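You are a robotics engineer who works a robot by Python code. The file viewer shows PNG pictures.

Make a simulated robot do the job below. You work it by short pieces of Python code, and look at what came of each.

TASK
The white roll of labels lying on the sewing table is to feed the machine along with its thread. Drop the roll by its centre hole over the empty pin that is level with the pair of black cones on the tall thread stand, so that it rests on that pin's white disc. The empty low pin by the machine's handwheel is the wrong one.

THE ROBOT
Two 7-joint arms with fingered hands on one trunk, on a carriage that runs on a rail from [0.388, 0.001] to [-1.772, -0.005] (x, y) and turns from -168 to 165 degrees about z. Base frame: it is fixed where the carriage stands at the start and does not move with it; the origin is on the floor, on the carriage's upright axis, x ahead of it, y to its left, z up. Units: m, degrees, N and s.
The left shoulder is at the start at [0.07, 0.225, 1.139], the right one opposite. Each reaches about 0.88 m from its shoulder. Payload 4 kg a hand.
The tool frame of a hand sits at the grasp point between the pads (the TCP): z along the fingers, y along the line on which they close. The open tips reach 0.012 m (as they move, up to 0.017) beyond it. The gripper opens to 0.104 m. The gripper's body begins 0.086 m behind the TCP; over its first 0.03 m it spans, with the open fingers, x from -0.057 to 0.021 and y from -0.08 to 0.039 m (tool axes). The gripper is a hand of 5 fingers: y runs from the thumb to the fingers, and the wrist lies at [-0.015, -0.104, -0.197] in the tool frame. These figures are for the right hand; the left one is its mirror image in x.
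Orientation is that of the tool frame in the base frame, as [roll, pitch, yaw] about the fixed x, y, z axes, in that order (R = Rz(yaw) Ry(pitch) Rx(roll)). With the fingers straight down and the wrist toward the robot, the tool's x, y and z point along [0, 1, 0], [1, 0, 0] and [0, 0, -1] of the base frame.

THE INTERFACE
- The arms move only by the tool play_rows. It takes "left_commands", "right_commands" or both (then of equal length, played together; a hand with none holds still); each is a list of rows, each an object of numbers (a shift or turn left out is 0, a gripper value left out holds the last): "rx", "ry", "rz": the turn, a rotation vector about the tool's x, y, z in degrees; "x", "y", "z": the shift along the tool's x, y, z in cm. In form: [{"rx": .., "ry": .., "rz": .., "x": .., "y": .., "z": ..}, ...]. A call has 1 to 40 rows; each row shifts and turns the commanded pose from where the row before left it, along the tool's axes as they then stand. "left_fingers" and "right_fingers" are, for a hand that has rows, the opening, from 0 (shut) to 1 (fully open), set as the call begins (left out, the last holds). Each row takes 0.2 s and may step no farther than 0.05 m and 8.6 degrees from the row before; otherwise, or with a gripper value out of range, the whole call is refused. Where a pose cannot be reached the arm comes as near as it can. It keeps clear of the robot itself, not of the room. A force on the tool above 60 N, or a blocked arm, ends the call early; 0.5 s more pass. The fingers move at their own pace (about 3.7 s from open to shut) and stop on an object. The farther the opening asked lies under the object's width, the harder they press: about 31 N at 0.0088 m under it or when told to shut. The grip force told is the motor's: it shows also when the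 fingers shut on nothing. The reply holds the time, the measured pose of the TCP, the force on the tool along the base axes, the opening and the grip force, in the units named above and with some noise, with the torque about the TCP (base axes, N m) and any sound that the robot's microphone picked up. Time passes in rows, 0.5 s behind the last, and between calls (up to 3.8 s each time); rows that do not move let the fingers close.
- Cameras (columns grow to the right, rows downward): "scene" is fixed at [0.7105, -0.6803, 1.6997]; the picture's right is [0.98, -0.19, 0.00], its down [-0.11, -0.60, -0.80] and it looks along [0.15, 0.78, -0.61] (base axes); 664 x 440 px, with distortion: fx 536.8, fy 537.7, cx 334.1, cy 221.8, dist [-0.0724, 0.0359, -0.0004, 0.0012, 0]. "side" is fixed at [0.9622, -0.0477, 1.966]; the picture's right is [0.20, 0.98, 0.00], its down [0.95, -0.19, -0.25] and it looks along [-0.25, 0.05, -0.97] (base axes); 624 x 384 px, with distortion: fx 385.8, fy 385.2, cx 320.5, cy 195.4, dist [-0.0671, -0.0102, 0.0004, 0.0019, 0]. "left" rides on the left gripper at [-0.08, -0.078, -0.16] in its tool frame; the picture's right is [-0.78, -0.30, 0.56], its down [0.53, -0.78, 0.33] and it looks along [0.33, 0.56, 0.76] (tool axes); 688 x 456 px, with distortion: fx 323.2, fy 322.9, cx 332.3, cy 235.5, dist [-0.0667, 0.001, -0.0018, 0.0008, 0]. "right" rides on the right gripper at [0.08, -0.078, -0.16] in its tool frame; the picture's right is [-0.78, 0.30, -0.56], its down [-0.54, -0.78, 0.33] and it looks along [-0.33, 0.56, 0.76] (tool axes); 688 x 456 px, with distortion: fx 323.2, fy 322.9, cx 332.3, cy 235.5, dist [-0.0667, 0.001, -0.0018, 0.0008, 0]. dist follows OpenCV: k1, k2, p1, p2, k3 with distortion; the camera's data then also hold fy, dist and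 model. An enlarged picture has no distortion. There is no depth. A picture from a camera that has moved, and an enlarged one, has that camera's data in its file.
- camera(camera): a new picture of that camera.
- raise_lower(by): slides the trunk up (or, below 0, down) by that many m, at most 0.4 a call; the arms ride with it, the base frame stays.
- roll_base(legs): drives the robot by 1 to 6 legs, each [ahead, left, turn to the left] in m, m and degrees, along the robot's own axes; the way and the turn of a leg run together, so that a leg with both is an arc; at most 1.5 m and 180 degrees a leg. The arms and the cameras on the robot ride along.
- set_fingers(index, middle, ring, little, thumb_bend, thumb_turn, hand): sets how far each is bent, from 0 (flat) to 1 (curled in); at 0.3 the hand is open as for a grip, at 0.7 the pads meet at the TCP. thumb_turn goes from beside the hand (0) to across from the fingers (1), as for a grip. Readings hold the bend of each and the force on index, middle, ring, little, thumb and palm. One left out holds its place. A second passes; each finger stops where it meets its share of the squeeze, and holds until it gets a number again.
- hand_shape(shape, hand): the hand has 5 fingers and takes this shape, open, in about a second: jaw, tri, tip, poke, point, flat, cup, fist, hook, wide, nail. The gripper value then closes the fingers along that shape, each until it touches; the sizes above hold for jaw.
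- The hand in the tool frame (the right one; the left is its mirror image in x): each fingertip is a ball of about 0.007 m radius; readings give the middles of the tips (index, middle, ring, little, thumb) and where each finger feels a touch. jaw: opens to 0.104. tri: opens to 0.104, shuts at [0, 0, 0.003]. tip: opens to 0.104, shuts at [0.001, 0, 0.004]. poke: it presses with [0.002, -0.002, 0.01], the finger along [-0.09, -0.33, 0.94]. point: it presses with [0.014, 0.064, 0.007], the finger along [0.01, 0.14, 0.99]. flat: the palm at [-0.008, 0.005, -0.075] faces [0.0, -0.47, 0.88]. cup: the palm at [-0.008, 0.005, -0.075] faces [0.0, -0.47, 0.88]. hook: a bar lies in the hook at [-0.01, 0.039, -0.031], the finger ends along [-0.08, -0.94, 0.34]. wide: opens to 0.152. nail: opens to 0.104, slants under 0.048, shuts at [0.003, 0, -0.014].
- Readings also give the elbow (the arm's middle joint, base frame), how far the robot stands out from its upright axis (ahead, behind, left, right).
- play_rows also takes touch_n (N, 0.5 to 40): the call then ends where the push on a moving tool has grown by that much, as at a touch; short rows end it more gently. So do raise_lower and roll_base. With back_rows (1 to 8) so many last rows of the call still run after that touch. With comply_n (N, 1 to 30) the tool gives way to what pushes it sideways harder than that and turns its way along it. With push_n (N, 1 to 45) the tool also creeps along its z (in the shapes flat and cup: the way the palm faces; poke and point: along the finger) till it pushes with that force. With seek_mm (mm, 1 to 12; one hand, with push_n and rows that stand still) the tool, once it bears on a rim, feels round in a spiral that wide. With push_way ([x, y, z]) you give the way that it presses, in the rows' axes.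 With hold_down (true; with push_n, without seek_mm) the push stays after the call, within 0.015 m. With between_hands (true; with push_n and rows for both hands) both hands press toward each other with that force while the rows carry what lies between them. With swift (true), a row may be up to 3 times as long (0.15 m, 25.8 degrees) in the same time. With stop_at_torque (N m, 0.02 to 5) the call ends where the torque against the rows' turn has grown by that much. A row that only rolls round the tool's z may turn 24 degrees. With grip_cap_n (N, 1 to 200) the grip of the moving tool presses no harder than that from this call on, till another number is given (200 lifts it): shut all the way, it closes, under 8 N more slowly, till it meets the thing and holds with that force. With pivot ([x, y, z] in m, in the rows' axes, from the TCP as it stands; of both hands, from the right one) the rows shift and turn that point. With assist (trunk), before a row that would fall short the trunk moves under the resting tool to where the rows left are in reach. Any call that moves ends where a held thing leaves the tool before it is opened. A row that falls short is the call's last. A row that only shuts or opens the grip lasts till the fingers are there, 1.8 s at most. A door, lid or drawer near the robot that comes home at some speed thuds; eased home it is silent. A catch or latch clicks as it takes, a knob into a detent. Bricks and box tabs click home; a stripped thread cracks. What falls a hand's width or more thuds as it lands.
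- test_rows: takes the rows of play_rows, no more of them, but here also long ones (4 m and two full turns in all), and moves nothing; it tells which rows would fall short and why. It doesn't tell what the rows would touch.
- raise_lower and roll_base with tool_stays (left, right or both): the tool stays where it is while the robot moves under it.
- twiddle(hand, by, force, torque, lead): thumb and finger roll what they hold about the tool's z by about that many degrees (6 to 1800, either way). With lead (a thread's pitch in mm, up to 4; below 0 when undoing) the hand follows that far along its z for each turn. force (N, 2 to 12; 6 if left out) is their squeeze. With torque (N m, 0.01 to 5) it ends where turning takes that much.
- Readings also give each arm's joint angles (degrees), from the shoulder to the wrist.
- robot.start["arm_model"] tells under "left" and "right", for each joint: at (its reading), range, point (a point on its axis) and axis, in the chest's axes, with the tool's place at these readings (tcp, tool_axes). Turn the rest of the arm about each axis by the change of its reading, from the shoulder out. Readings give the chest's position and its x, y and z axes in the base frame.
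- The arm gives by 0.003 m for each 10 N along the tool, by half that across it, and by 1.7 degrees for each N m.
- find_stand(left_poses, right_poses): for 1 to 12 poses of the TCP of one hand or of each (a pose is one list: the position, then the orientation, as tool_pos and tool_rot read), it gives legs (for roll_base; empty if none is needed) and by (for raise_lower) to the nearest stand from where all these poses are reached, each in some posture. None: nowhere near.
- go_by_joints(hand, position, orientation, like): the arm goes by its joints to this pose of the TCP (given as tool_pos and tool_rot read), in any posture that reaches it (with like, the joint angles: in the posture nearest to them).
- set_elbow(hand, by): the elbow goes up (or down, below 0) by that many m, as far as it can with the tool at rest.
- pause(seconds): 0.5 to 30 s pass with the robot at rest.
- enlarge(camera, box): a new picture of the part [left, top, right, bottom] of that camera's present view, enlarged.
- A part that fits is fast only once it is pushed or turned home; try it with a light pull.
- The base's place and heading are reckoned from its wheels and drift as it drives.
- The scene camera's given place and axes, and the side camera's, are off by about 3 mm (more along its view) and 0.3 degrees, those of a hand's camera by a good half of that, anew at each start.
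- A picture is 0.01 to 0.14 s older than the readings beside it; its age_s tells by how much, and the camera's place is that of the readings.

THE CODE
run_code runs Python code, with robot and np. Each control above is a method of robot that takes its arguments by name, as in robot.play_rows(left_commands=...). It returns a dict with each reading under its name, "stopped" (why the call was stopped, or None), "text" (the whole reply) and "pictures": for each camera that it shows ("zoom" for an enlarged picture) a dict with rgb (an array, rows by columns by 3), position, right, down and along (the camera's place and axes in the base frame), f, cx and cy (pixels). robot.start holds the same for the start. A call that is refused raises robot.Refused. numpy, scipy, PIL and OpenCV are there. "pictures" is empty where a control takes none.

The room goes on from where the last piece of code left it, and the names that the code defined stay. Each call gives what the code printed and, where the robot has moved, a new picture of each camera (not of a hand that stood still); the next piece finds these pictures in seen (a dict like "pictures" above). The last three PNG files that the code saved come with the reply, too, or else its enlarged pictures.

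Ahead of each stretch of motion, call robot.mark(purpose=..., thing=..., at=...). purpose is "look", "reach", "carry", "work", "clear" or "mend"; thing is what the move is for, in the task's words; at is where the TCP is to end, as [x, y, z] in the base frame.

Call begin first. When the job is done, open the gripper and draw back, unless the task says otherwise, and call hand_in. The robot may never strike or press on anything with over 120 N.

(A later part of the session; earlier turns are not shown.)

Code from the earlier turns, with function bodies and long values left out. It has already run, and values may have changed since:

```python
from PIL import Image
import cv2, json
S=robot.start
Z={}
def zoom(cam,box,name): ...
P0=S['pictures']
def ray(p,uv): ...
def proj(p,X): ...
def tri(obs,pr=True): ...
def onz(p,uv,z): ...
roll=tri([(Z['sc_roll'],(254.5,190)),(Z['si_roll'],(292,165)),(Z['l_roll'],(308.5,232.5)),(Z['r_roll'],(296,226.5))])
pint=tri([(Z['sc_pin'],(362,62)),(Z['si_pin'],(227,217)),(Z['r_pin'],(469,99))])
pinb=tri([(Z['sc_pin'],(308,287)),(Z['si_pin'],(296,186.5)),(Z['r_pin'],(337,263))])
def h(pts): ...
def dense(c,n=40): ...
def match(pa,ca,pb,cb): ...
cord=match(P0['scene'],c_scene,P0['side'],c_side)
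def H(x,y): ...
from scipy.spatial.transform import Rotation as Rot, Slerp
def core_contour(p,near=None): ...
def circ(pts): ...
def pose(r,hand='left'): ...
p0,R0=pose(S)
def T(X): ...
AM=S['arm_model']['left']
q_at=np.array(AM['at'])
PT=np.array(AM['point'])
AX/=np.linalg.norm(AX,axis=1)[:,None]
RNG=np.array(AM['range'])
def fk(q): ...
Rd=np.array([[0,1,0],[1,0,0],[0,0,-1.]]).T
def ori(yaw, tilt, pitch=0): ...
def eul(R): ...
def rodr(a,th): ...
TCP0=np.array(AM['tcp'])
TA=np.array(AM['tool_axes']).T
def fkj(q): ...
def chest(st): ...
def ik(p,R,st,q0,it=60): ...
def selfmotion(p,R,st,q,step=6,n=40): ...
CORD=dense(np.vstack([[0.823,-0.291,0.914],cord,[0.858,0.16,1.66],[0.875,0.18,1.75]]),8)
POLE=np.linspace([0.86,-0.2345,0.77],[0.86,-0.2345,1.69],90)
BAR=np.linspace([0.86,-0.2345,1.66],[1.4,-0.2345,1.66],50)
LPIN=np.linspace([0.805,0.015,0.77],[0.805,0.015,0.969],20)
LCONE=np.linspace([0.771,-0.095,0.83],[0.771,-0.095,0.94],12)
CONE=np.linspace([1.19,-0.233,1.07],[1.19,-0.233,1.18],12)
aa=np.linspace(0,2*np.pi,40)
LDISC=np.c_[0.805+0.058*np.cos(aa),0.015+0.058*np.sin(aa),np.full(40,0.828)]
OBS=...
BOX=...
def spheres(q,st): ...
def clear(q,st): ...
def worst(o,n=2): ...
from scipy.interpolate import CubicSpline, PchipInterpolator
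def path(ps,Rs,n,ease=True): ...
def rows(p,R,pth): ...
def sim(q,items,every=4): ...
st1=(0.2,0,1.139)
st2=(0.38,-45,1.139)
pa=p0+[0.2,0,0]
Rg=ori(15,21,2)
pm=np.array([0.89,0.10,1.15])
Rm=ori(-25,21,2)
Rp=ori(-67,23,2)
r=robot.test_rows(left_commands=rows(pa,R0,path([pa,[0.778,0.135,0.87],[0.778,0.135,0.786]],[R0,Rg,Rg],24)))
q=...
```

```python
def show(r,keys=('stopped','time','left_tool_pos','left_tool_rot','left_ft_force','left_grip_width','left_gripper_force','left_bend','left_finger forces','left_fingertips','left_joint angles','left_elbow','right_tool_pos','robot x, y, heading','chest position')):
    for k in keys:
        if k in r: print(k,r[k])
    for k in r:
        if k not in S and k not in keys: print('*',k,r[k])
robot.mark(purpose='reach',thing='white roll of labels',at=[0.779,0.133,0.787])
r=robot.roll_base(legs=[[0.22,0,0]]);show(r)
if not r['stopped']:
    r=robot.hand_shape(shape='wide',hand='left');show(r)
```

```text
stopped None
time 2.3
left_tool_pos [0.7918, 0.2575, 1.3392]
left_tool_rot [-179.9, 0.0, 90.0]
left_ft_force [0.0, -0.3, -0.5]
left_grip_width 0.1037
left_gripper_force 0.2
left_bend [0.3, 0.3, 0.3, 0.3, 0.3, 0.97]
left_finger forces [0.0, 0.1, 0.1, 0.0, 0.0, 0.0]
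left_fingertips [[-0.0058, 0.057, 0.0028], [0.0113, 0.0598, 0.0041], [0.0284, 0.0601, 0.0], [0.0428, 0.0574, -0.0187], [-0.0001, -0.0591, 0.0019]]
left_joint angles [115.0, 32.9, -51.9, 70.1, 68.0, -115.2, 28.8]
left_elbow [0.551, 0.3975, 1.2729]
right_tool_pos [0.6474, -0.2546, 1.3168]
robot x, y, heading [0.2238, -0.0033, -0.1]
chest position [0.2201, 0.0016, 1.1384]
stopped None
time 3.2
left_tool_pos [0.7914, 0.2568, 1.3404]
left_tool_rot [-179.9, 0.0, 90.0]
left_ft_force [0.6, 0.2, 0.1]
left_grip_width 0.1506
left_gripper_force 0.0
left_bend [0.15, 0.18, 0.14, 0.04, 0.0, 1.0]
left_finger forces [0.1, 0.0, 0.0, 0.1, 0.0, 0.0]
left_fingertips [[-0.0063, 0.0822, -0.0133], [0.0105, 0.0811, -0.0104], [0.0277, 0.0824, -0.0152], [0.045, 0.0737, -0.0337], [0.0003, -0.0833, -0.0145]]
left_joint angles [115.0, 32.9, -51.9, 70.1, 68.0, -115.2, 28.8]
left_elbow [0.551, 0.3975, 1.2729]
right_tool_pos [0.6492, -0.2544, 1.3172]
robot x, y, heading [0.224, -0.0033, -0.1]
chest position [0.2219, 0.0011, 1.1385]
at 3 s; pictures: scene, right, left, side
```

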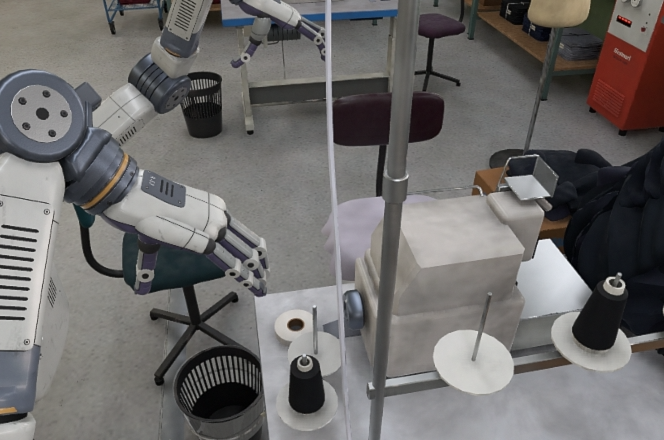

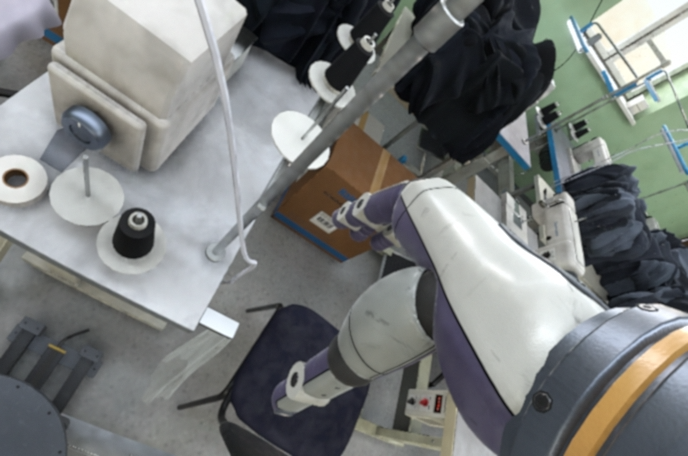

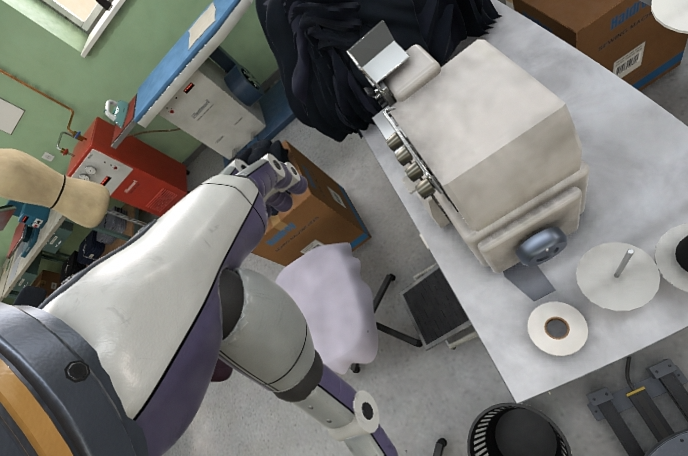

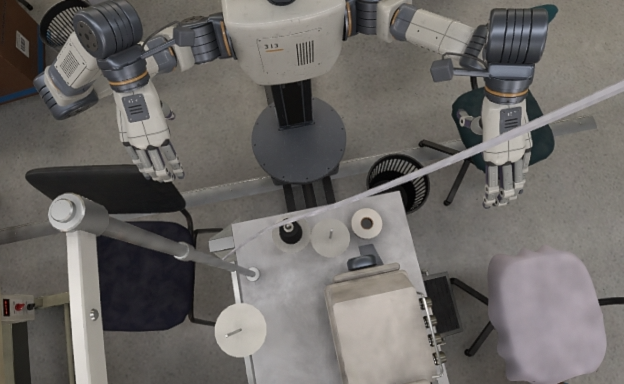

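```python
P1=dict(seen)
def zoom_at(cam,X,half,name,pics=None):
    p=(pics or seen)[cam];u,v=proj(p,X)[0];Hh,W=p['rgb'].shape[:2]
    box=[int(max(0,u-half*1.5)),int(max(0,v-half)),int(min(W,u+half*1.5)),int(min(Hh,v+half))]
    r=robot.enlarge(camera=cam,box=box);z=r['pictures']['zoom'];Z[name]=z;Image.fromarray(z['rgb']).save(name+'.png');return z
z=zoom_at('left',roll,42,'l_roll1');c=core_contour(z,proj(z,roll)[0]);print(circ(np.array([onz(z,q,roll[2]) for q in c])))
zoom_at('right',(pint+pinb)/2,45,'r_pin1')
pc,Rc_=np.array([0.7916,0.2571,1.3399]),Rd.copy()
ppre=np.array([0.776,0.133,0.842])
rw=rows(pc,Rc_,path([pc,[0.772,0.14,0.96],ppre],[Rc_,Rg,Rg],18))
print(robot.test_rows(left_commands=rw)['text'])
r=robot.play_rows(left_commands=rw,left_fingers=0.8);show(r)
pc,Rc_=ppre,Rg
```

```text
(array([0.77639994, 0.13949953]), np.float64(0.019928622490702434))
every row is in reach
left fingertips at the last pose, as now bent (base frame): [[0.854, 0.154, 0.86], [0.849, 0.168, 0.851], [0.846, 0.185, 0.849], [0.832, 0.205, 0.86], [0.693, 0.117, 0.852]]
stopped None
time 7.2
left_tool_pos [0.775, 0.1336, 0.8422]
left_tool_rot [177.8, 20.9, 104.1]
left_ft_force [0.1, 0.0, -0.5]
left_grip_width 0.119
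left_gripper_force 0.0
left_bend [0.25, 0.25, 0.24, 0.2, 0.04, 0.97]
left_finger forces [0.1, 0.0, 0.1, 0.0, 0.0, 0.0]
left_fingertips [[-0.0063, 0.0679, -0.0013], [0.0108, 0.0679, -0.0014], [0.0289, 0.0677, -0.0051], [0.0432, 0.0645, -0.0249], [0.0005, -0.0689, -0.0029]]
left_joint angles [64.0, 49.7, -81.5, 117.4, 30.6, -66.2, 98.1]
left_elbow [0.505, 0.4719, 1.0396]
right_tool_pos [0.6491, -0.2543, 1.3173]
robot x, y, heading [0.224, -0.0033, -0.1]
chest position [0.2218, 0.0011, 1.1388]
* left joints allow a turn about the tool's z of [50.0, -100.0]
at 7 s; pictures: scene, left, side, l_roll1.png, r_pin1.png
```

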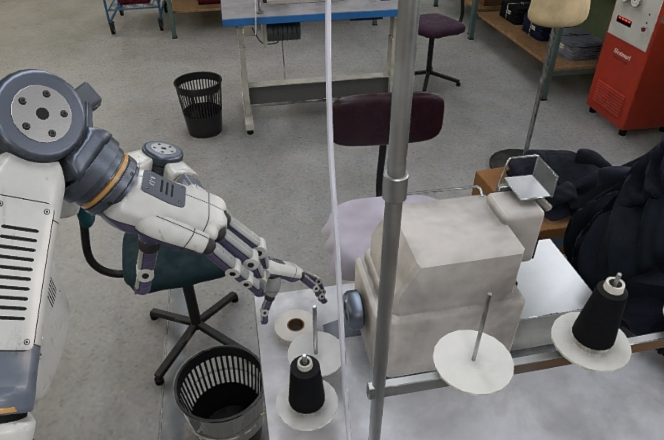

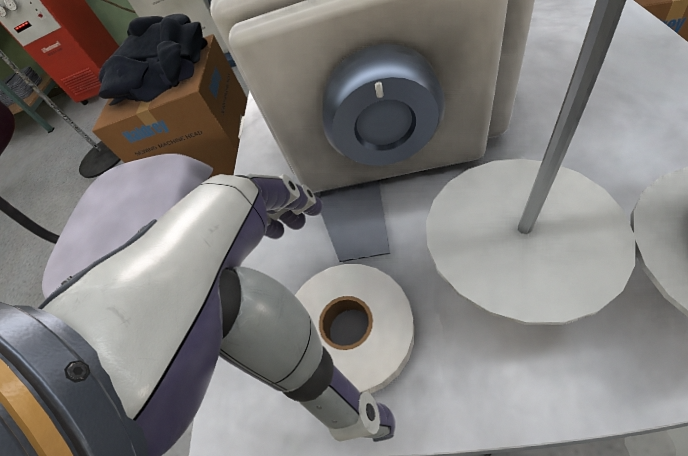

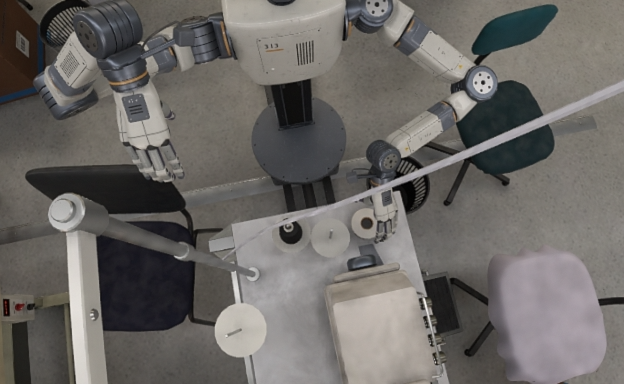

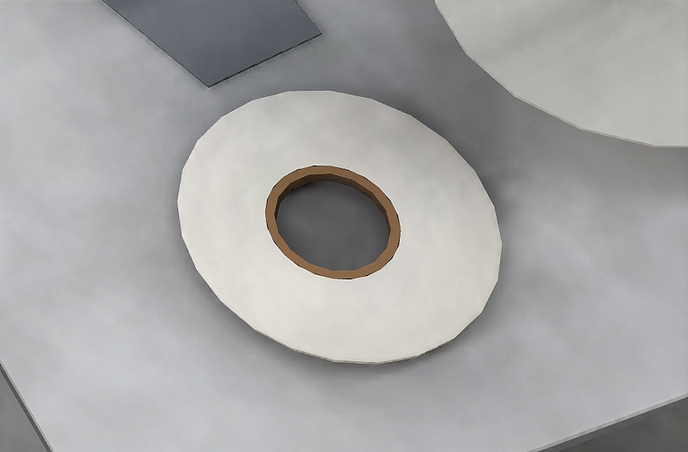

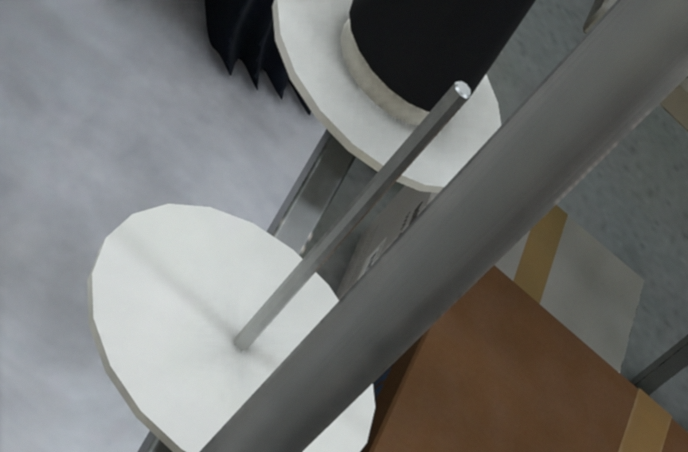

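```python
P2=dict(seen)
z=zoom_at('left',roll,80,'l_roll2');c=core_contour(z,proj(z,roll)[0])
print(z['position'],seen['left']['position'])
for zz in (0.784,0.786,0.788,0.790,0.792):
    print(zz,circ(np.array([onz(z,q,zz) for q in c])), [np.round(circ(np.array([onz(Z[n],q,zz) for q in core_contour(Z[n],proj(Z[n],roll)[0])]))[1],5) for n in ('l_roll','l_roll1','si_roll','sc_roll')])
zs=zoom_at('scene',roll+[0,0,0.04],42,'sc_roll2');zi=zoom_at('side',roll+[0,0,0.04],34,'si_roll2')
pm_,Rm_=pose(r);tips=np.array(r['left_fingertips'])@Rm_.T+pm_
print(tips.round(4));print(proj(zs,tips).round());print(proj(zi,tips).round())
```

```text
[0.6988 0.0948 1.0184] [0.6988 0.0948 1.0184]
0.784 (array([0.77864471, 0.14252321]), np.float64(0.020732732941454557)) [np.float64(0.01999), np.float64(0.02005), np.float64(0.01974), np.float64(0.01966)]
0.786 (array([0.77796344, 0.14211602]), np.float64(0.020555832489716607)) [np.float64(0.01993), np.float64(0.02), np.float64(0.01971), np.float64(0.01962)]
0.788 (array([0.77728217, 0.14170883]), np.float64(0.020378932038026605)) [np.float64(0.01987), np.float64(0.01994), np.float64(0.01968), np.float64(0.01957)]
0.79 (array([0.7766009 , 0.14130163]), np.float64(0.02020203158629504)) [np.float64(0.01982), np.float64(0.01988), np.float64(0.01964), np.float64(0.01953)]
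0.792 (array([0.77591963, 0.14089444]), np.float64(0.0200251311345507)) [np.float64(0.01976), np.float64(0.01983), np.float64(0.01961), np.float64(0.01949)]
[[0.8419 0.1458 0.8481]
 [0.8379 0.1613 0.8421]
 [0.8332 0.1789 0.8391]
 [0.8244 0.1977 0.8523]
 [0.708  0.1173 0.8423]]
[[482. 153.]
 [467. 139.]
 [449. 116.]
 [422.  67.]
 [172. 256.]]
[[358. 304.]
 [384. 292.]
 [413. 278.]
 [448. 250.]
 [247.  73.]]
at 7 s; pictures: l_roll2.png, sc_roll2.png, si_roll2.png
```

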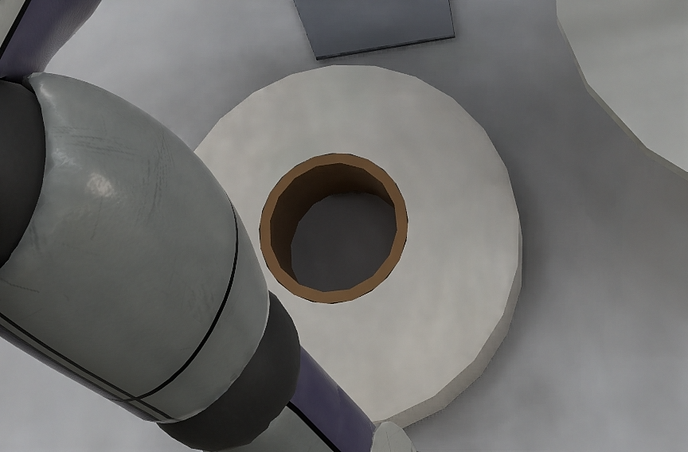

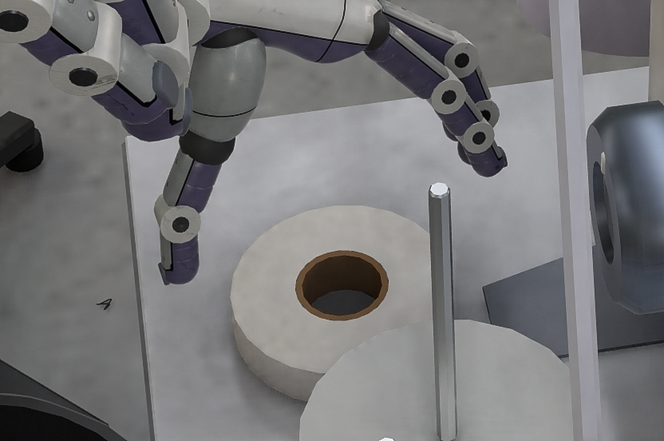

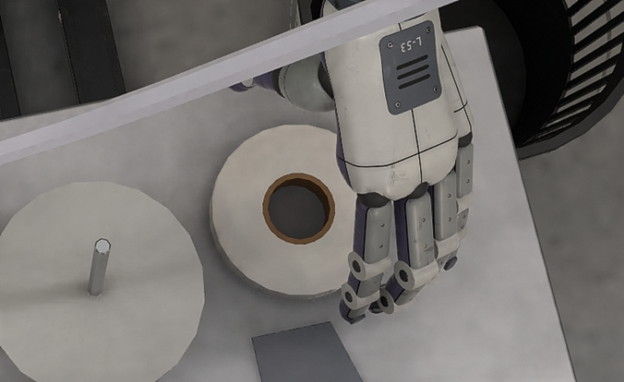

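```python
pg=np.array([0.7778,0.1342,0.7895]);Rg2=ori(15,19,1)
robot.mark(purpose='reach',thing='white roll of labels',at=pg.tolist())
r=robot.play_rows(left_commands=rows(pc,Rc_,path([pc,pg],[Rc_,Rg2],6)));show(r)
pc,Rc_=pg,Rg2
if not r['stopped'] and np.linalg.norm(r['left_ft_force'])<3 and max(r['left_finger forces'])<1:
    r=robot.play_rows(left_commands=[{'x':0}]*3,left_fingers=0.5,grip_cap_n=16);show(r)
```

```text
stopped None
time 8.7
left_tool_pos [0.7753, 0.1337, 0.7892]
left_tool_rot [179.0, 18.9, 104.9]
left_ft_force [-0.2, -0.6, 0.6]
left_grip_width 0.119
left_gripper_force 0.2
left_bend [0.25, 0.25, 0.24, 0.2, 0.04, 0.97]
left_finger forces [0.0, 0.0, 0.1, 0.0, 0.1, 0.1]
left_fingertips [[-0.0063, 0.0679, -0.0013], [0.0108, 0.0679, -0.0014], [0.0289, 0.0677, -0.0051], [0.0432, 0.0645, -0.0249], [0.0005, -0.0689, -0.0029]]
left_joint angles [60.5, 47.4, -84.6, 112.2, 26.1, -63.3, 99.1]
left_elbow [0.5029, 0.4637, 1.0208]
right_tool_pos [0.6492, -0.2547, 1.3171]
robot x, y, heading [0.224, -0.0033, -0.1]
chest position [0.221, 0.0008, 1.1388]
* left joints allow a turn about the tool's z of [360.0, -110.0]
stopped None
time 10.5
left_tool_pos [0.7751, 0.1337, 0.7897]
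left_tool_rot [179.1, 19.0, 104.9]
left_ft_force [-0.4, 0.2, 0.2]
left_grip_width 0.0729
left_gripper_force 0.1
left_bend [0.41, 0.41, 0.4, 0.44, 0.42, 0.99]
left_finger forces [0.1, 0.0, 0.0, 0.1, 0.1, 0.1]
left_fingertips [[-0.0057, 0.0447, 0.0036], [0.0106, 0.0445, 0.0036], [0.0269, 0.0467, 0.0], [0.0419, 0.0425, -0.0136], [0.0003, -0.0457, 0.0029]]
left_joint angles [60.4, 47.5, -84.6, 112.3, 26.1, -63.2, 99.1]
left_elbow [0.5029, 0.4637, 1.0208]
right_tool_pos [0.649, -0.2544, 1.3173]
robot x, y, heading [0.224, -0.0033, -0.1]
chest position [0.2209, 0.0011, 1.1388]
* left_mean force [0.08, -0.06, -0.06]
* right_mean force [-0.3, -0.15, -0.1]
* left joints allow a turn about the tool's z of [360.0, -110.0]
at 11 s; pictures: scene, left, side
```

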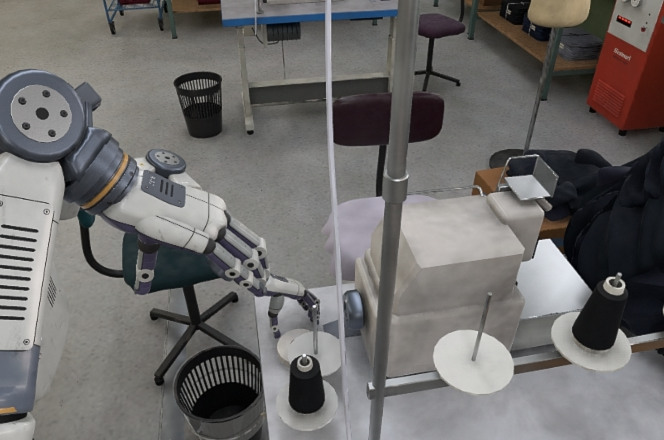

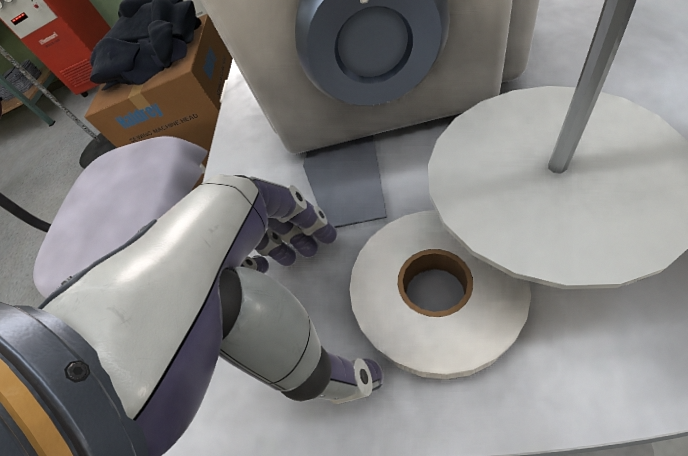

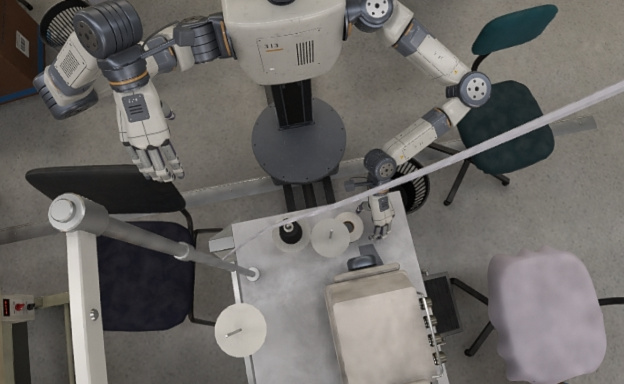

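```python
P3=dict(seen);r3=r
print(r['text'])
X=onz(seen['left'],(436,282),0.792);print(X)
z=zoom_at('left',X+[0,0.03,0],125,'l_roll3');c=core_contour(z,proj(z,X)[0])
for zz in (0.786,0.788,0.790,0.792,0.794):
    print(zz,circ(np.array([onz(z,q,zz) for q in c])))
zs=zoom_at('scene',roll+[0,-0.02,0.01],38,'sc_roll3');zi=zoom_at('side',roll+[0,-0.02,0.0],32,'si_roll3')
pm_,Rm_=pose(r);tips=np.array(r['left_fingertips'])@Rm_.T+pm_
print(tips.round(4));print(proj(z,tips).round());print(proj(zs,tips).round());print(proj(zi,tips).round())
```

```text
time: 10.5
left_tool_pos: [0.7751, 0.1337, 0.7897]
left_tool_rot: [179.1, 19.0, 104.9]
left_ft_force: [-0.4, 0.2, 0.2]
left_mean force: [0.08, -0.06, -0.06]
left_wrist_torque: [0.01, 0.01, -0.01]
left_grip_width: 0.0729
left_gripper_force: 0.1
left_shape: wide
left_bend: [0.41, 0.41, 0.4, 0.44, 0.42, 0.99]
left_finger forces: [0.1, 0.0, 0.0, 0.1, 0.1, 0.1]
left_fingertips: [[-0.0057, 0.0447, 0.0036], [0.0106, 0.0445, 0.0036], [0.0269, 0.0467, 0.0], [0.0419, 0.0425, -0.0136], [0.0003, -0.0457, 0.0029]]
left_joint angles: [60.4, 47.5, -84.6, 112.3, 26.1, -63.2, 99.1]
left_elbow: [0.5029, 0.4637, 1.0208]
right_tool_pos: [0.649, -0.2544, 1.3173]
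right_tool_rot: [-179.9, 0.0, 89.9]
right_ft_force: [-0.6, -0.5, -0.7]
right_mean force: [-0.3, -0.15, -0.1]
right_wrist_torque: [-0.05, -0.04, 0.0]
right_grip_width: 0.1038
right_gripper_force: 0.1
right_shape: jaw
right_bend: [0.3, 0.3, 0.3, 0.3, 0.3, 0.97]
right_finger forces: [0.0, 0.1, 0.0, 0.0, 0.0, 0.0]
right_fingertips: [[0.0064, 0.0582, 0.0023], [-0.0114, 0.0593, 0.0039], [-0.0278, 0.0583, -0.0004], [-0.043, 0.0571, -0.0186], [0.0001, -0.06, 0.0023]]
right_joint angles: [127.3, 51.3, -64.7, 100.2, -85.0, 115.1, -130.0]
right_elbow: [0.4645, -0.4776, 1.2828]
left joints allow a turn about the tool's z of: [360.0, -110.0]
trunk travel left (down, up): [-0.634, 0.306]
robot x, y, heading: [0.224, -0.0033, -0.1]
stands out: [0.621, 2.213, 0.529, 0.557]
chest position: [0.2209, 0.0011, 1.1388]
chest axes: [[1.0, 0.0, 0.0], [0.0, 1.0, 0.0], [0.0, 0.0, 1.0]]
[0.77551557 0.07740289 0.792     ]
0.786 (array([0.77869818, 0.07794732]), np.float64(0.020784742441798298))
0.788 (array([0.77788694, 0.07807704]), np.float64(0.02055533027355345))
0.79 (array([0.77707571, 0.07820676]), np.float64(0.020325918105330843))
0.792 (array([0.77626447, 0.07833648]), np.float64(0.02009650593709146))
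0.794 (array([0.77545323, 0.0784662 ]), np.float64(0.019867093768858212))
[[0.82   0.1391 0.7888]
 [0.8158 0.1539 0.7835]
 [0.8136 0.1705 0.7816]
 [0.8046 0.1873 0.7895]
 [0.7312 0.1211 0.7862]]
[[243. 127.]
 [212. 149.]
 [176. 163.]
 [128. 181.]
 [312. 366.]]
[[436. 186.]
 [420. 169.]
 [408. 142.]
 [379. 102.]
 [215. 258.]]
[[370. 265.]
 [395. 253.]
 [425. 243.]
 [454. 217.]
 [298. 108.]]
at 11 s; pictures: l_roll3.png, sc_roll3.png, si_roll3.png
```

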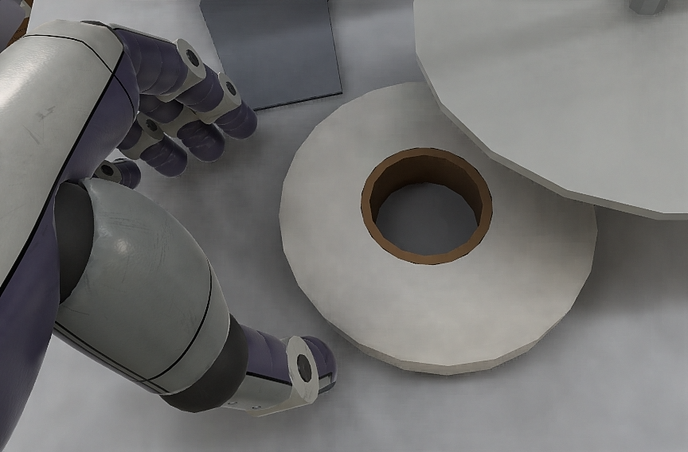

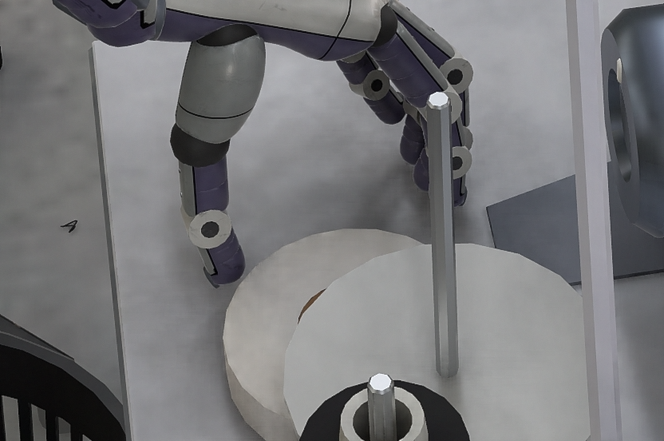

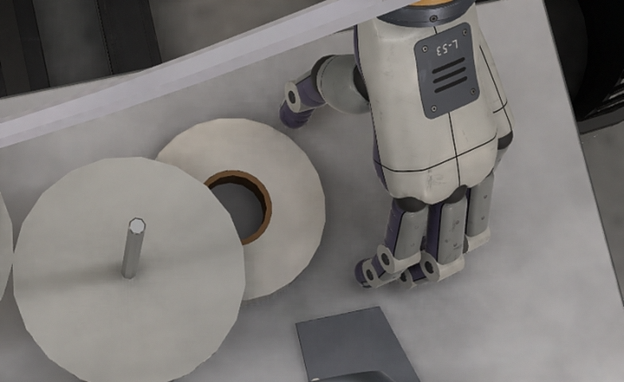

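```python
a=zoom_at('scene',tips[4]+[0,0,0.01],22,'sc_th');b=zoom_at('side',tips[4]+[0,0,0.01],16,'si_th');c_=zoom_at('left',(tips[4]+tips[1])/2,105,'l_th')
ims=[]
for p in (a,b,c_):
    im=p['rgb'].copy()
    for i,t in enumerate(tips):
        u,v=proj(p,t)[0];d=(t-p['position'])@p['along'];cv2.circle(im,(int(round(u)),int(round(v))),int(round(0.007*p['f']/d)),(255,0,0),1)
    ims.append(cv2.copyMakeBorder(im,0,456-im.shape[0],0,688-im.shape[1],cv2.BORDER_CONSTANT))
    print(p['f'],proj(p,tips[4]).round(1))
Image.fromarray(ims[0]).save('sc_th.png');Image.fromarray(ims[1]).save('si_th.png');Image.fromarray(ims[2]).save('l_th.png')
print('roll by scene+side');tri([(Z['sc_roll2'],(341.5,285)),(Z['si_roll2'],(299,208.5))])
print('thumb IP now');tri([(Z['sc_roll3'],(210,229)),(Z['si_roll3'],(291,96))])
print('thumb tip now');tri([(Z['sc_roll3'],(226,266)),(Z['si_roll3'],(293,114))])
print('idx DIP now');tri([(Z['sc_roll3'],(457,163)),(Z['si_roll3'],(369,273))])
print('idx tip pre', 'reading',[0.8419,0.1458,0.8481]);tri([(Z['sc_roll2'],(489,160)),(Z['si_roll2'],(352,311))])
print('plate corner, left cam only');tri([(Z['l_roll'],(319,70)),(Z['l_roll1'],(321,34)),(Z['l_roll2'],(454,36)),(Z['l_roll3'],(342,92))])
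print('low pin foot, left cam');tri([(P2['left'],(525,229)),(P3['left'],(557,167)),(P1['left'],(616,274)),(P0['left'],H(1067,362))])
```

```text
5294.8 [[338.5 256. ]]
4595.7 [[308.2 204.5]]
669.6 [[413.8 371.3]]
roll by scene+side
[0.7778 0.136  0.7899] [0.0003, 0.0003]
thumb IP now
[0.7296 0.1157 0.8091] [0.0006, 0.0006]
thumb tip now
[0.7343 0.1181 0.7844] [0.0006, 0.0006]
idx DIP now
[0.8271 0.1344 0.8057] [0.001, 0.001]
idx tip pre reading [0.8419, 0.1458, 0.8481]
[0.8445 0.1419 0.8472] [0.0003, 0.0003]
plate corner, left cam only
[0.8381 0.1007 0.773 ] [0.0007, 0.0006, 0.0011, 0.0011]
low pin foot, left cam
[0.8063 0.0154 0.834 ] [0.0021, 0.0015, 0.0008, 0.0032]
at 11 s; pictures: sc_th.png, si_th.png, l_th.png
```

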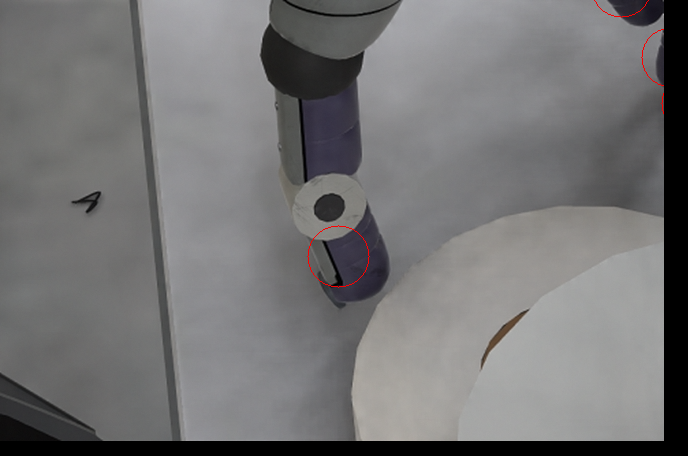

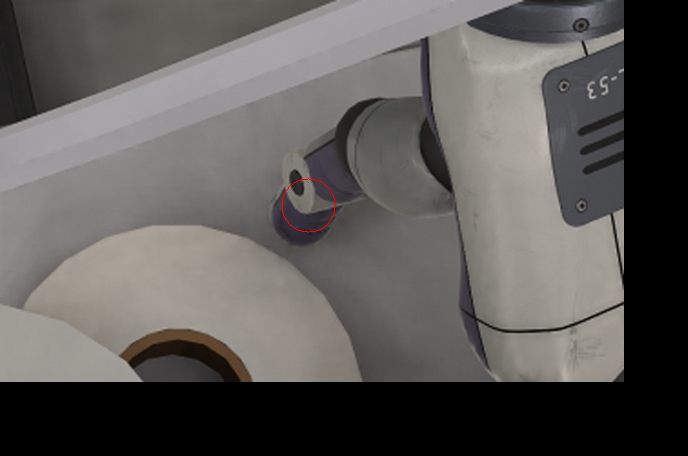

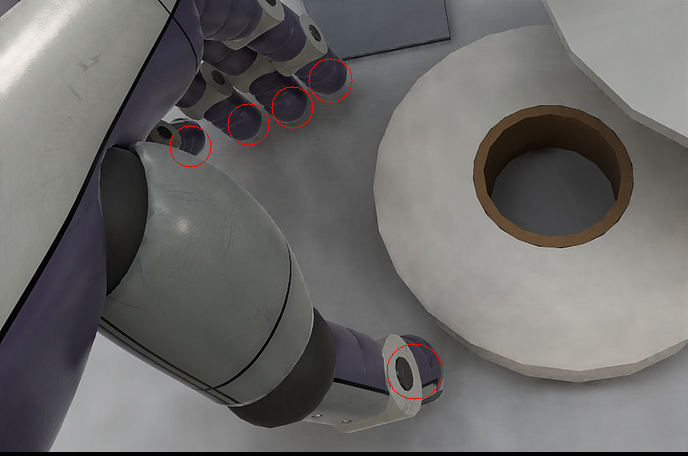

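```python
pL=P3['left']
edge=[(428,166),(430,194),(442,222),(462,247),(491,268),(527,282),(566,286),(611,285),(650,277),(435,143),(451,120),(480,101),(520,89),(560,86),(600,91),(640,104)]
ld,lr=circ(np.array([onz(pL,q,0.8335) for q in edge]));print('low disc',ld,lr,onz(pL,(557,167),0.8335))
def T3(X): return (Rm_.T@(X-pm_)).round(4)
off=np.array([-0.0028,0.0035,0.0015])
print('th MCP',T3(tri([(Z['sc_th'],(313,50)),(Z['si_th'],(372,135))])+off))
print('th IP side',T3(tri([(Z['sc_th'],(329,207)),(Z['si_th'],(297,181))])+off))
print('idx DIP side',T3(tri([(Z['sc_roll3'],(457,163)),(Z['si_roll3'],(369,273))])+off))
roll2=np.array([0.7762,0.0780,0.7918])
for yaw,tl in ((25,15),(30,15),(30,17),(33,15)):
    R=ori(yaw,tl,2);side=np.array([-np.sin(np.radians(yaw)),np.cos(np.radians(yaw)),0]);p=roll2-0.009*side;p[2]=0.785
    out=[]
    for n,a_,b_,rr in [('th',(0,-0.06,-0.018),(-0.003,-0.052,-0.05),0.012),('thb',(-0.003,-0.052,-0.05),(-0.008,-0.04,-0.085),0.016),('idx',(-0.008,0.044,-0.035),(-0.011,0.028,-0.075),0.0095),('palm',(-0.011,0.028,-0.08),(-0.011,-0.02,-0.10),0.012)]:
        P=np.linspace(a_,b_,15)@R.T+p;d=np.hypot(np.maximum(np.linalg.norm(P[:,:2]-ld,axis=1)-lr,0),np.maximum(abs(P[:,2]-0.832)-0.002,0))-rr;out.append((n,round(d.min(),4)))
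    tp=np.array([[-0.006,0.053,0.0032],[0.011,0.0545,0.004],[0.0275,0.052,0],[0.042,0.047,-0.015],[0,-0.056,0.0025]])@R.T+p
    print(yaw,tl,p.round(4),out,(tp[:,2]-0.771).round(4),'cam',(p+R@[-0.08,-0.078,-0.16]).round(3))
```

```text
low disc [0.80543798 0.01414547] 0.06040844581123969 [0.80582918 0.01389186 0.8335    ]
[0.7292 0.1325 0.8415] [0.0013, 0.0013]
th MCP [-0.0034 -0.0456 -0.0559]
[0.7295 0.1163 0.8082] [0.0006, 0.0006]
th IP side [-0.0074 -0.05   -0.0194]
[0.8271 0.1344 0.8057] [0.001, 0.001]
idx DIP side [-0.0138  0.0488 -0.013 ]
25 15 [0.78   0.0698 0.785 ] [('th', np.float64(0.0165)), ('thb', np.float64(0.0123)), ('idx', np.float64(0.0052)), ('palm', np.float64(0.0235))] [0.0143 0.0092 0.0087 0.0193 0.0096] cam [0.719 0.002 0.957]
30 15 [0.7807 0.0702 0.785 ] [('th', np.float64(0.0127)), ('thb', np.float64(0.0086)), ('idx', np.float64(0.0082)), ('palm', np.float64(0.0245))] [0.0143 0.0092 0.0087 0.0193 0.0096] cam [ 0.726 -0.003  0.957]
30 17 [0.7807 0.0702 0.785 ] [('th', np.float64(0.0141)), ('thb', np.float64(0.0101)), ('idx', np.float64(0.0096)), ('palm', np.float64(0.0254))] [0.0145 0.0089 0.0078 0.0177 0.0097] cam [0.723 0.002 0.959]
33 15 [0.7811 0.0705 0.785 ] [('th', np.float64(0.0103)), ('thb', np.float64(0.0063)), ('idx', np.float64(0.0099)), ('palm', np.float64(0.025))] [0.0143 0.0092 0.0087 0.0193 0.0096] cam [ 0.73  -0.005  0.957]
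at 11 s; pictures: none, as the robot has not moved
```

```python
pc=np.array([0.7752,0.1337,0.7895]);Rc_=Rg2
pg=np.array([0.7806,0.0700,0.785]);Rg3=ori(28,15,2)
robot.mark(purpose='mend',thing='white roll of labels',at=pg.tolist())
rw=[{'x':0}]*4+rows(pc,Rc_,path([pc,(pc+pg)/2+[0,0,0.002],pg],[Rc_,ori(22,17,1.5),Rg3],8))
r=robot.play_rows(left_commands=rw,left_fingers=0.76,touch_n=3);print(r['text'])
pm_,Rm_=pose(r);tips=np.array(r['left_fingertips'])@Rm_.T+pm_;print(tips.round(4))
```

```text
time: 14.7
left_tool_pos: [0.7826, 0.071, 0.7858]
left_tool_rot: [177.9, 14.8, 117.5]
left_ft_force: [0.6, -1.0, -0.2]
left_wrist_torque: [0.01, -0.03, -0.01]
left_grip_width: 0.1163
left_gripper_force: 0.0
left_shape: wide
left_bend: [0.28, 0.27, 0.27, 0.27, 0.14, 0.97]
left_finger forces: [0.0, 0.1, 0.0, 0.1, 0.1, 0.0]
left_fingertips: [[-0.0063, 0.0638, -0.0006], [0.0106, 0.0645, 0.0006], [0.0273, 0.0651, -0.0032], [0.0421, 0.0589, -0.0212], [-0.0007, -0.0657, -0.0021]]
left_joint angles: [60.3, 30.5, -84.6, 106.4, 21.4, -85.0, 110.7]
left_elbow: [0.556, 0.3829, 0.99]
right_tool_pos: [0.6492, -0.2546, 1.3172]
right_tool_rot: [-179.9, 0.0, 89.9]
right_ft_force: [0.3, -0.1, -0.4]
right_wrist_torque: [-0.02, 0.02, 0.01]
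right_grip_width: 0.1038
right_gripper_force: 0.0
right_shape: jaw
right_bend: [0.3, 0.3, 0.3, 0.3, 0.3, 0.97]
right_finger forces: [0.0, 0.0, 0.1, 0.1, 0.1, 0.1]
right_fingertips: [[0.0064, 0.0582, 0.0023], [-0.0114, 0.0593, 0.0039], [-0.0278, 0.0583, -0.0004], [-0.043, 0.0571, -0.0186], [0.0001, -0.06, 0.0023]]
right_joint angles: [127.3, 51.3, -64.7, 100.1, -85.0, 115.1, -130.0]
right_elbow: [0.4645, -0.4776, 1.2828]
left joints allow a turn about the tool's z of: [360.0, -80.0]
trunk travel left (down, up): [-0.634, 0.306]
robot x, y, heading: [0.224, -0.0033, -0.1]
stands out: [0.631, 2.213, 0.444, 0.557]
chest position: [0.221, 0.0009, 1.1385]
chest axes: [[1.0, 0.0, -0.0001], [0.0, 1.0, 0.0003], [0.0001, -0.0003, 1.0]]
[[0.8416 0.0957 0.7902]
 [0.8349 0.1103 0.7848]
 [0.8274 0.1257 0.7842]
 [0.8126 0.1392 0.7976]
 [0.7246 0.04   0.7857]]
at 15 s; pictures: scene, left, side
```

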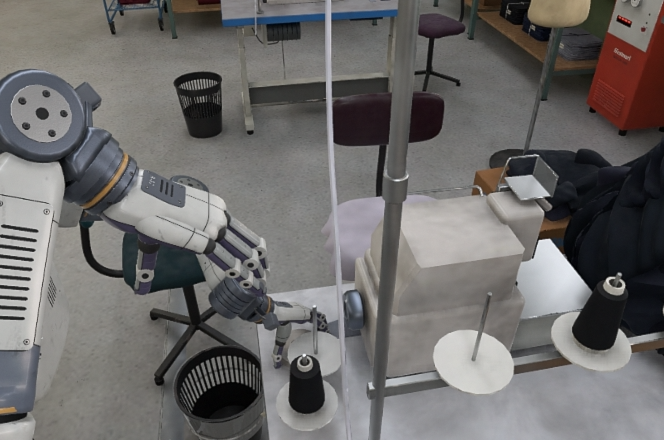

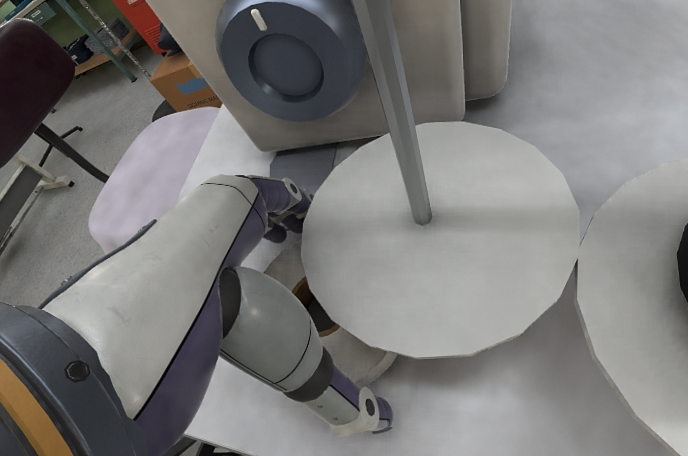

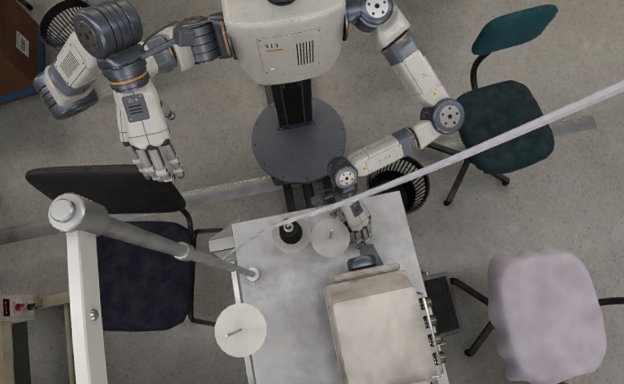

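```python
P4=dict(seen)
def overlay(cam,X,half,name,cen,normal=(0,0,1),off=np.zeros(3),tp=None):
    p=zoom_at(cam,X,half,name);im=p['rgb'].copy();a=np.linspace(0,2*np.pi,60)
    n=np.array(normal,float);e1=np.cross(n,[0,1,0]);e1/=np.linalg.norm(e1);e2=np.cross(n,e1)
    for rr in (0.0475,0.0198):
        for u,v in proj(p,cen-off+rr*(np.outer(np.cos(a),e1)+np.outer(np.sin(a),e2))): cv2.circle(im,(int(round(u)),int(round(v))),1,(255,0,0),-1)
    if tp is not None:
        for t in tp-off:
            u,v=proj(p,t)[0];d=(t-p['position'])@p['along'];cv2.circle(im,(int(round(u)),int(round(v))),int(round(0.007*p['f']/d)),(0,255,0),1)
    Image.fromarray(im).save(name+'.png');return p
overlay('left',roll2,125,'l4',roll2,tp=tips);overlay('side',roll2,32,'si4',roll2,off=off,tp=tips);overlay('scene',roll2,38,'sc4',roll2,off=off,tp=tips);
```

```text
at 15 s; pictures: l4.png, si4.png, sc4.png
```

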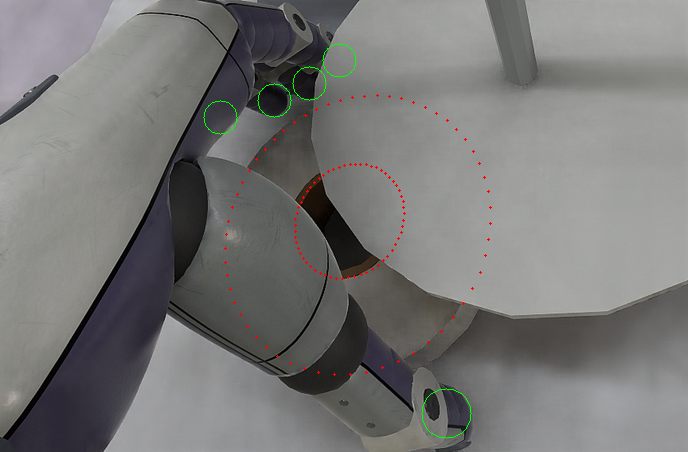

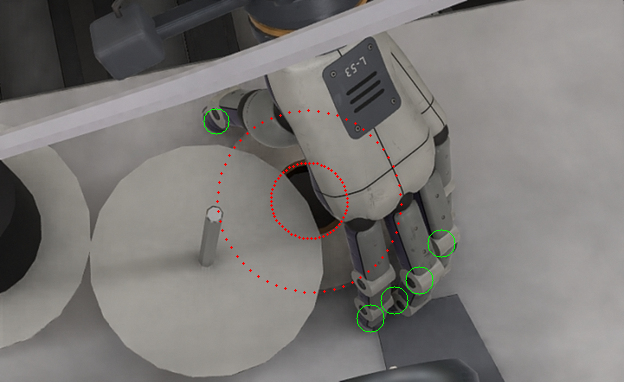

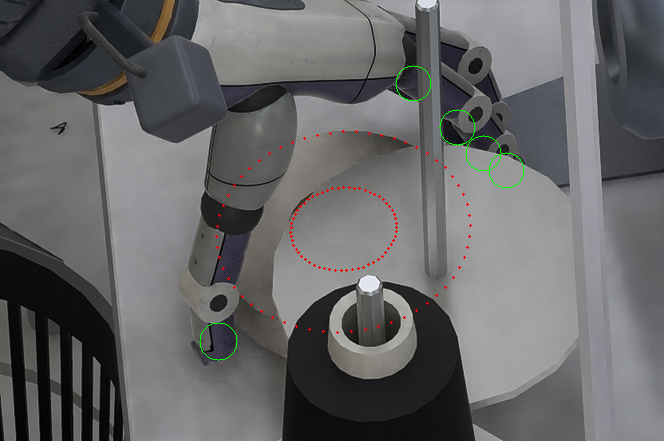

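```python
pc=np.array([0.7828,0.0708,0.7855]);Rc_=Rg3
pn=pc+np.array([-0.0014,-0.0007,-0.0008])
r=robot.play_rows(left_commands=rows(pc,Rc_,[(pn,Rg3)])+[{'x':0}]*6,left_fingers=0.575,grip_cap_n=4);pc=pn;show(r)
pm_,Rm_=pose(r);tips=np.array(r['left_fingertips'])@Rm_.T+pm_;print(tips.round(4))
```

```text
stopped stopped in row 6 (left hand): the held thing left the tool; the commanded pose is now the measured one
time 16.0
left_tool_pos [0.7809, 0.0702, 0.785]
left_tool_rot [177.9, 14.9, 117.4]
left_ft_force [-0.8, -0.4, 0.2]
left_grip_width 0.0855
left_gripper_force 0.1
left_bend [0.36, 0.37, 0.37, 0.38, 0.37, 0.98]
left_finger forces [0.2, 0.0, 0.1, 0.0, 0.4, 0.1]
left_fingertips [[-0.0053, 0.0515, 0.0037], [0.011, 0.0514, 0.0039], [0.0283, 0.0507, -0.0002], [0.0426, 0.0487, -0.0149], [-0.0002, -0.0519, 0.0023]]
left_joint angles [60.1, 30.4, -84.7, 106.5, 21.1, -85.1, 110.9]
left_elbow [0.5546, 0.378, 0.9851]
right_tool_pos [0.649, -0.2544, 1.3173]
robot x, y, heading [0.224, -0.0033, -0.1]
chest position [0.2208, 0.0011, 1.1385]
* left_mean force [0.18, 0.14, -0.34]
* left_touch [None, None, None, None, [0.0005, -0.0451, -0.0087]]
* right_mean force [-0.08, 0.11, 0.08]
* left joints allow a turn about the tool's z of [360.0, -80.0]
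* stopped in row 6 (left hand) the held thing left the tool; the commanded pose is now the measured one
[[0.8293 0.089  0.7846]
 [0.822  0.1029 0.7802]
 [0.813  0.1183 0.7797]
 [0.8027 0.1327 0.7902]
 [0.7355 0.0452 0.781 ]]
at 16 s; pictures: scene, left, side
```

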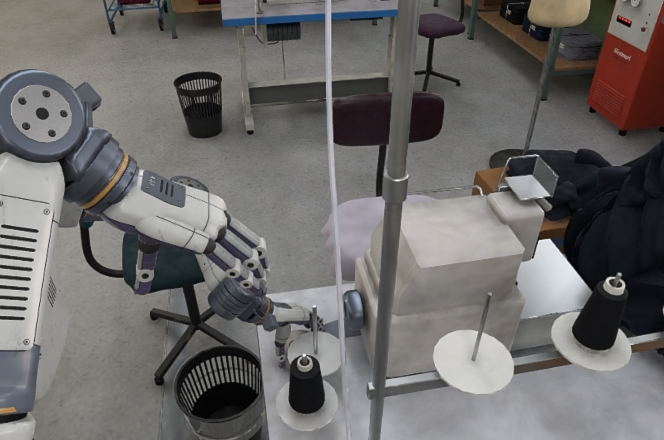

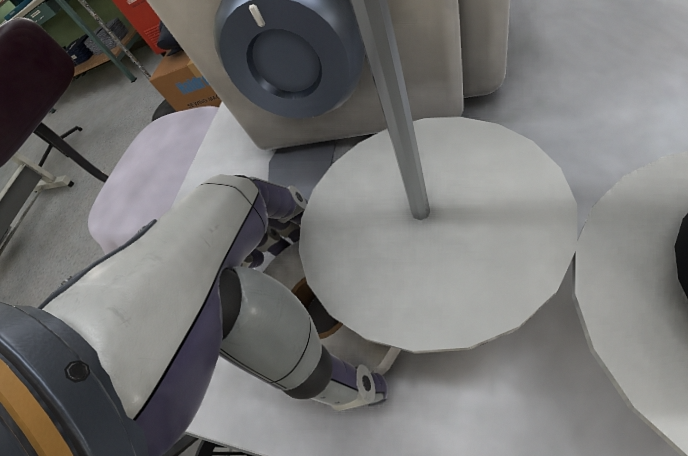

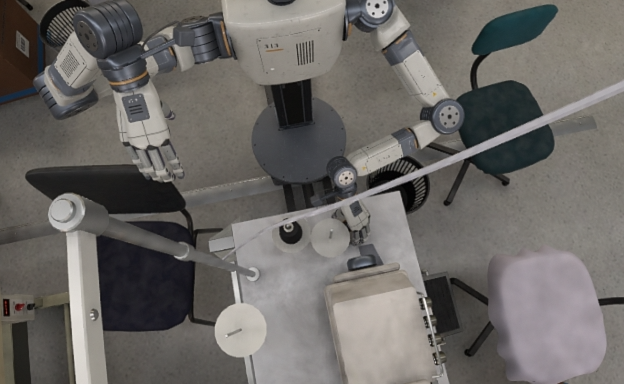

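```python
P5=dict(seen);print(r['text'])
overlay('left',roll2,125,'l5',roll2,tp=tips);overlay('side',roll2,32,'si5',roll2,off=off,tp=tips);overlay('scene',roll2,38,'sc5',roll2,off=off,tp=tips);
print(np.linalg.norm(tips[:,:2]-roll2[:2],axis=1).round(4), (Rm_@np.array(r['left_touch'][4])+pm_).round(4))
```

```text
time: 16.0
left_tool_pos: [0.7809, 0.0702, 0.785]
left_tool_rot: [177.9, 14.9, 117.4]
left_ft_force: [-0.8, -0.4, 0.2]
left_mean force: [0.18, 0.14, -0.34]
left_wrist_torque: [-0.01, 0.0, -0.01]
left_grip_width: 0.0855
left_gripper_force: 0.1
left_shape: wide
left_bend: [0.36, 0.37, 0.37, 0.38, 0.37, 0.98]
left_finger forces: [0.2, 0.0, 0.1, 0.0, 0.4, 0.1]
left_fingertips: [[-0.0053, 0.0515, 0.0037], [0.011, 0.0514, 0.0039], [0.0283, 0.0507, -0.0002], [0.0426, 0.0487, -0.0149], [-0.0002, -0.0519, 0.0023]]
left_touch: [-, -, -, -, [0.0005, -0.0451, -0.0087]]
left_joint angles: [60.1, 30.4, -84.7, 106.5, 21.1, -85.1, 110.9]
left_elbow: [0.5546, 0.378, 0.9851]
right_tool_pos: [0.649, -0.2544, 1.3173]
right_tool_rot: [-179.9, 0.0, 89.9]
right_ft_force: [-0.2, 0.0, 0.1]
right_mean force: [-0.08, 0.11, 0.08]
right_wrist_torque: [-0.01, -0.03, -0.01]
right_grip_width: 0.1038
right_gripper_force: 0.0
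right_shape: jaw
right_bend: [0.3, 0.3, 0.3, 0.3, 0.3, 0.97]
right_finger forces: [0.1, 0.0, 0.0, 0.0, 0.0, 0.1]
right_fingertips: [[0.0064, 0.0582, 0.0023], [-0.0114, 0.0593, 0.0039], [-0.0278, 0.0583, -0.0004], [-0.043, 0.0571, -0.0186], [0.0001, -0.06, 0.0023]]
right_joint angles: [127.3, 51.3, -64.7, 100.1, -85.0, 115.1, -130.0]
right_elbow: [0.4645, -0.4776, 1.2828]
left joints allow a turn about the tool's z of: [360.0, -80.0]
trunk travel left (down, up): [-0.634, 0.306]
robot x, y, heading: [0.224, -0.0033, -0.1]
stands out: [0.619, 2.213, 0.443, 0.557]
chest position: [0.2208, 0.0011, 1.1385]
chest axes: [[1.0, 0.0, 0.0001], [0.0, 1.0, 0.0], [-0.0001, 0.0, 1.0]]
stopped in row 6 (left hand): the held thing left the tool; the commanded pose is now the measured one
[0.0542 0.0521 0.0546 0.0608 0.0522] [0.7395 0.0513 0.7917]
at 16 s; pictures: l5.png, si5.png, sc5.png
```

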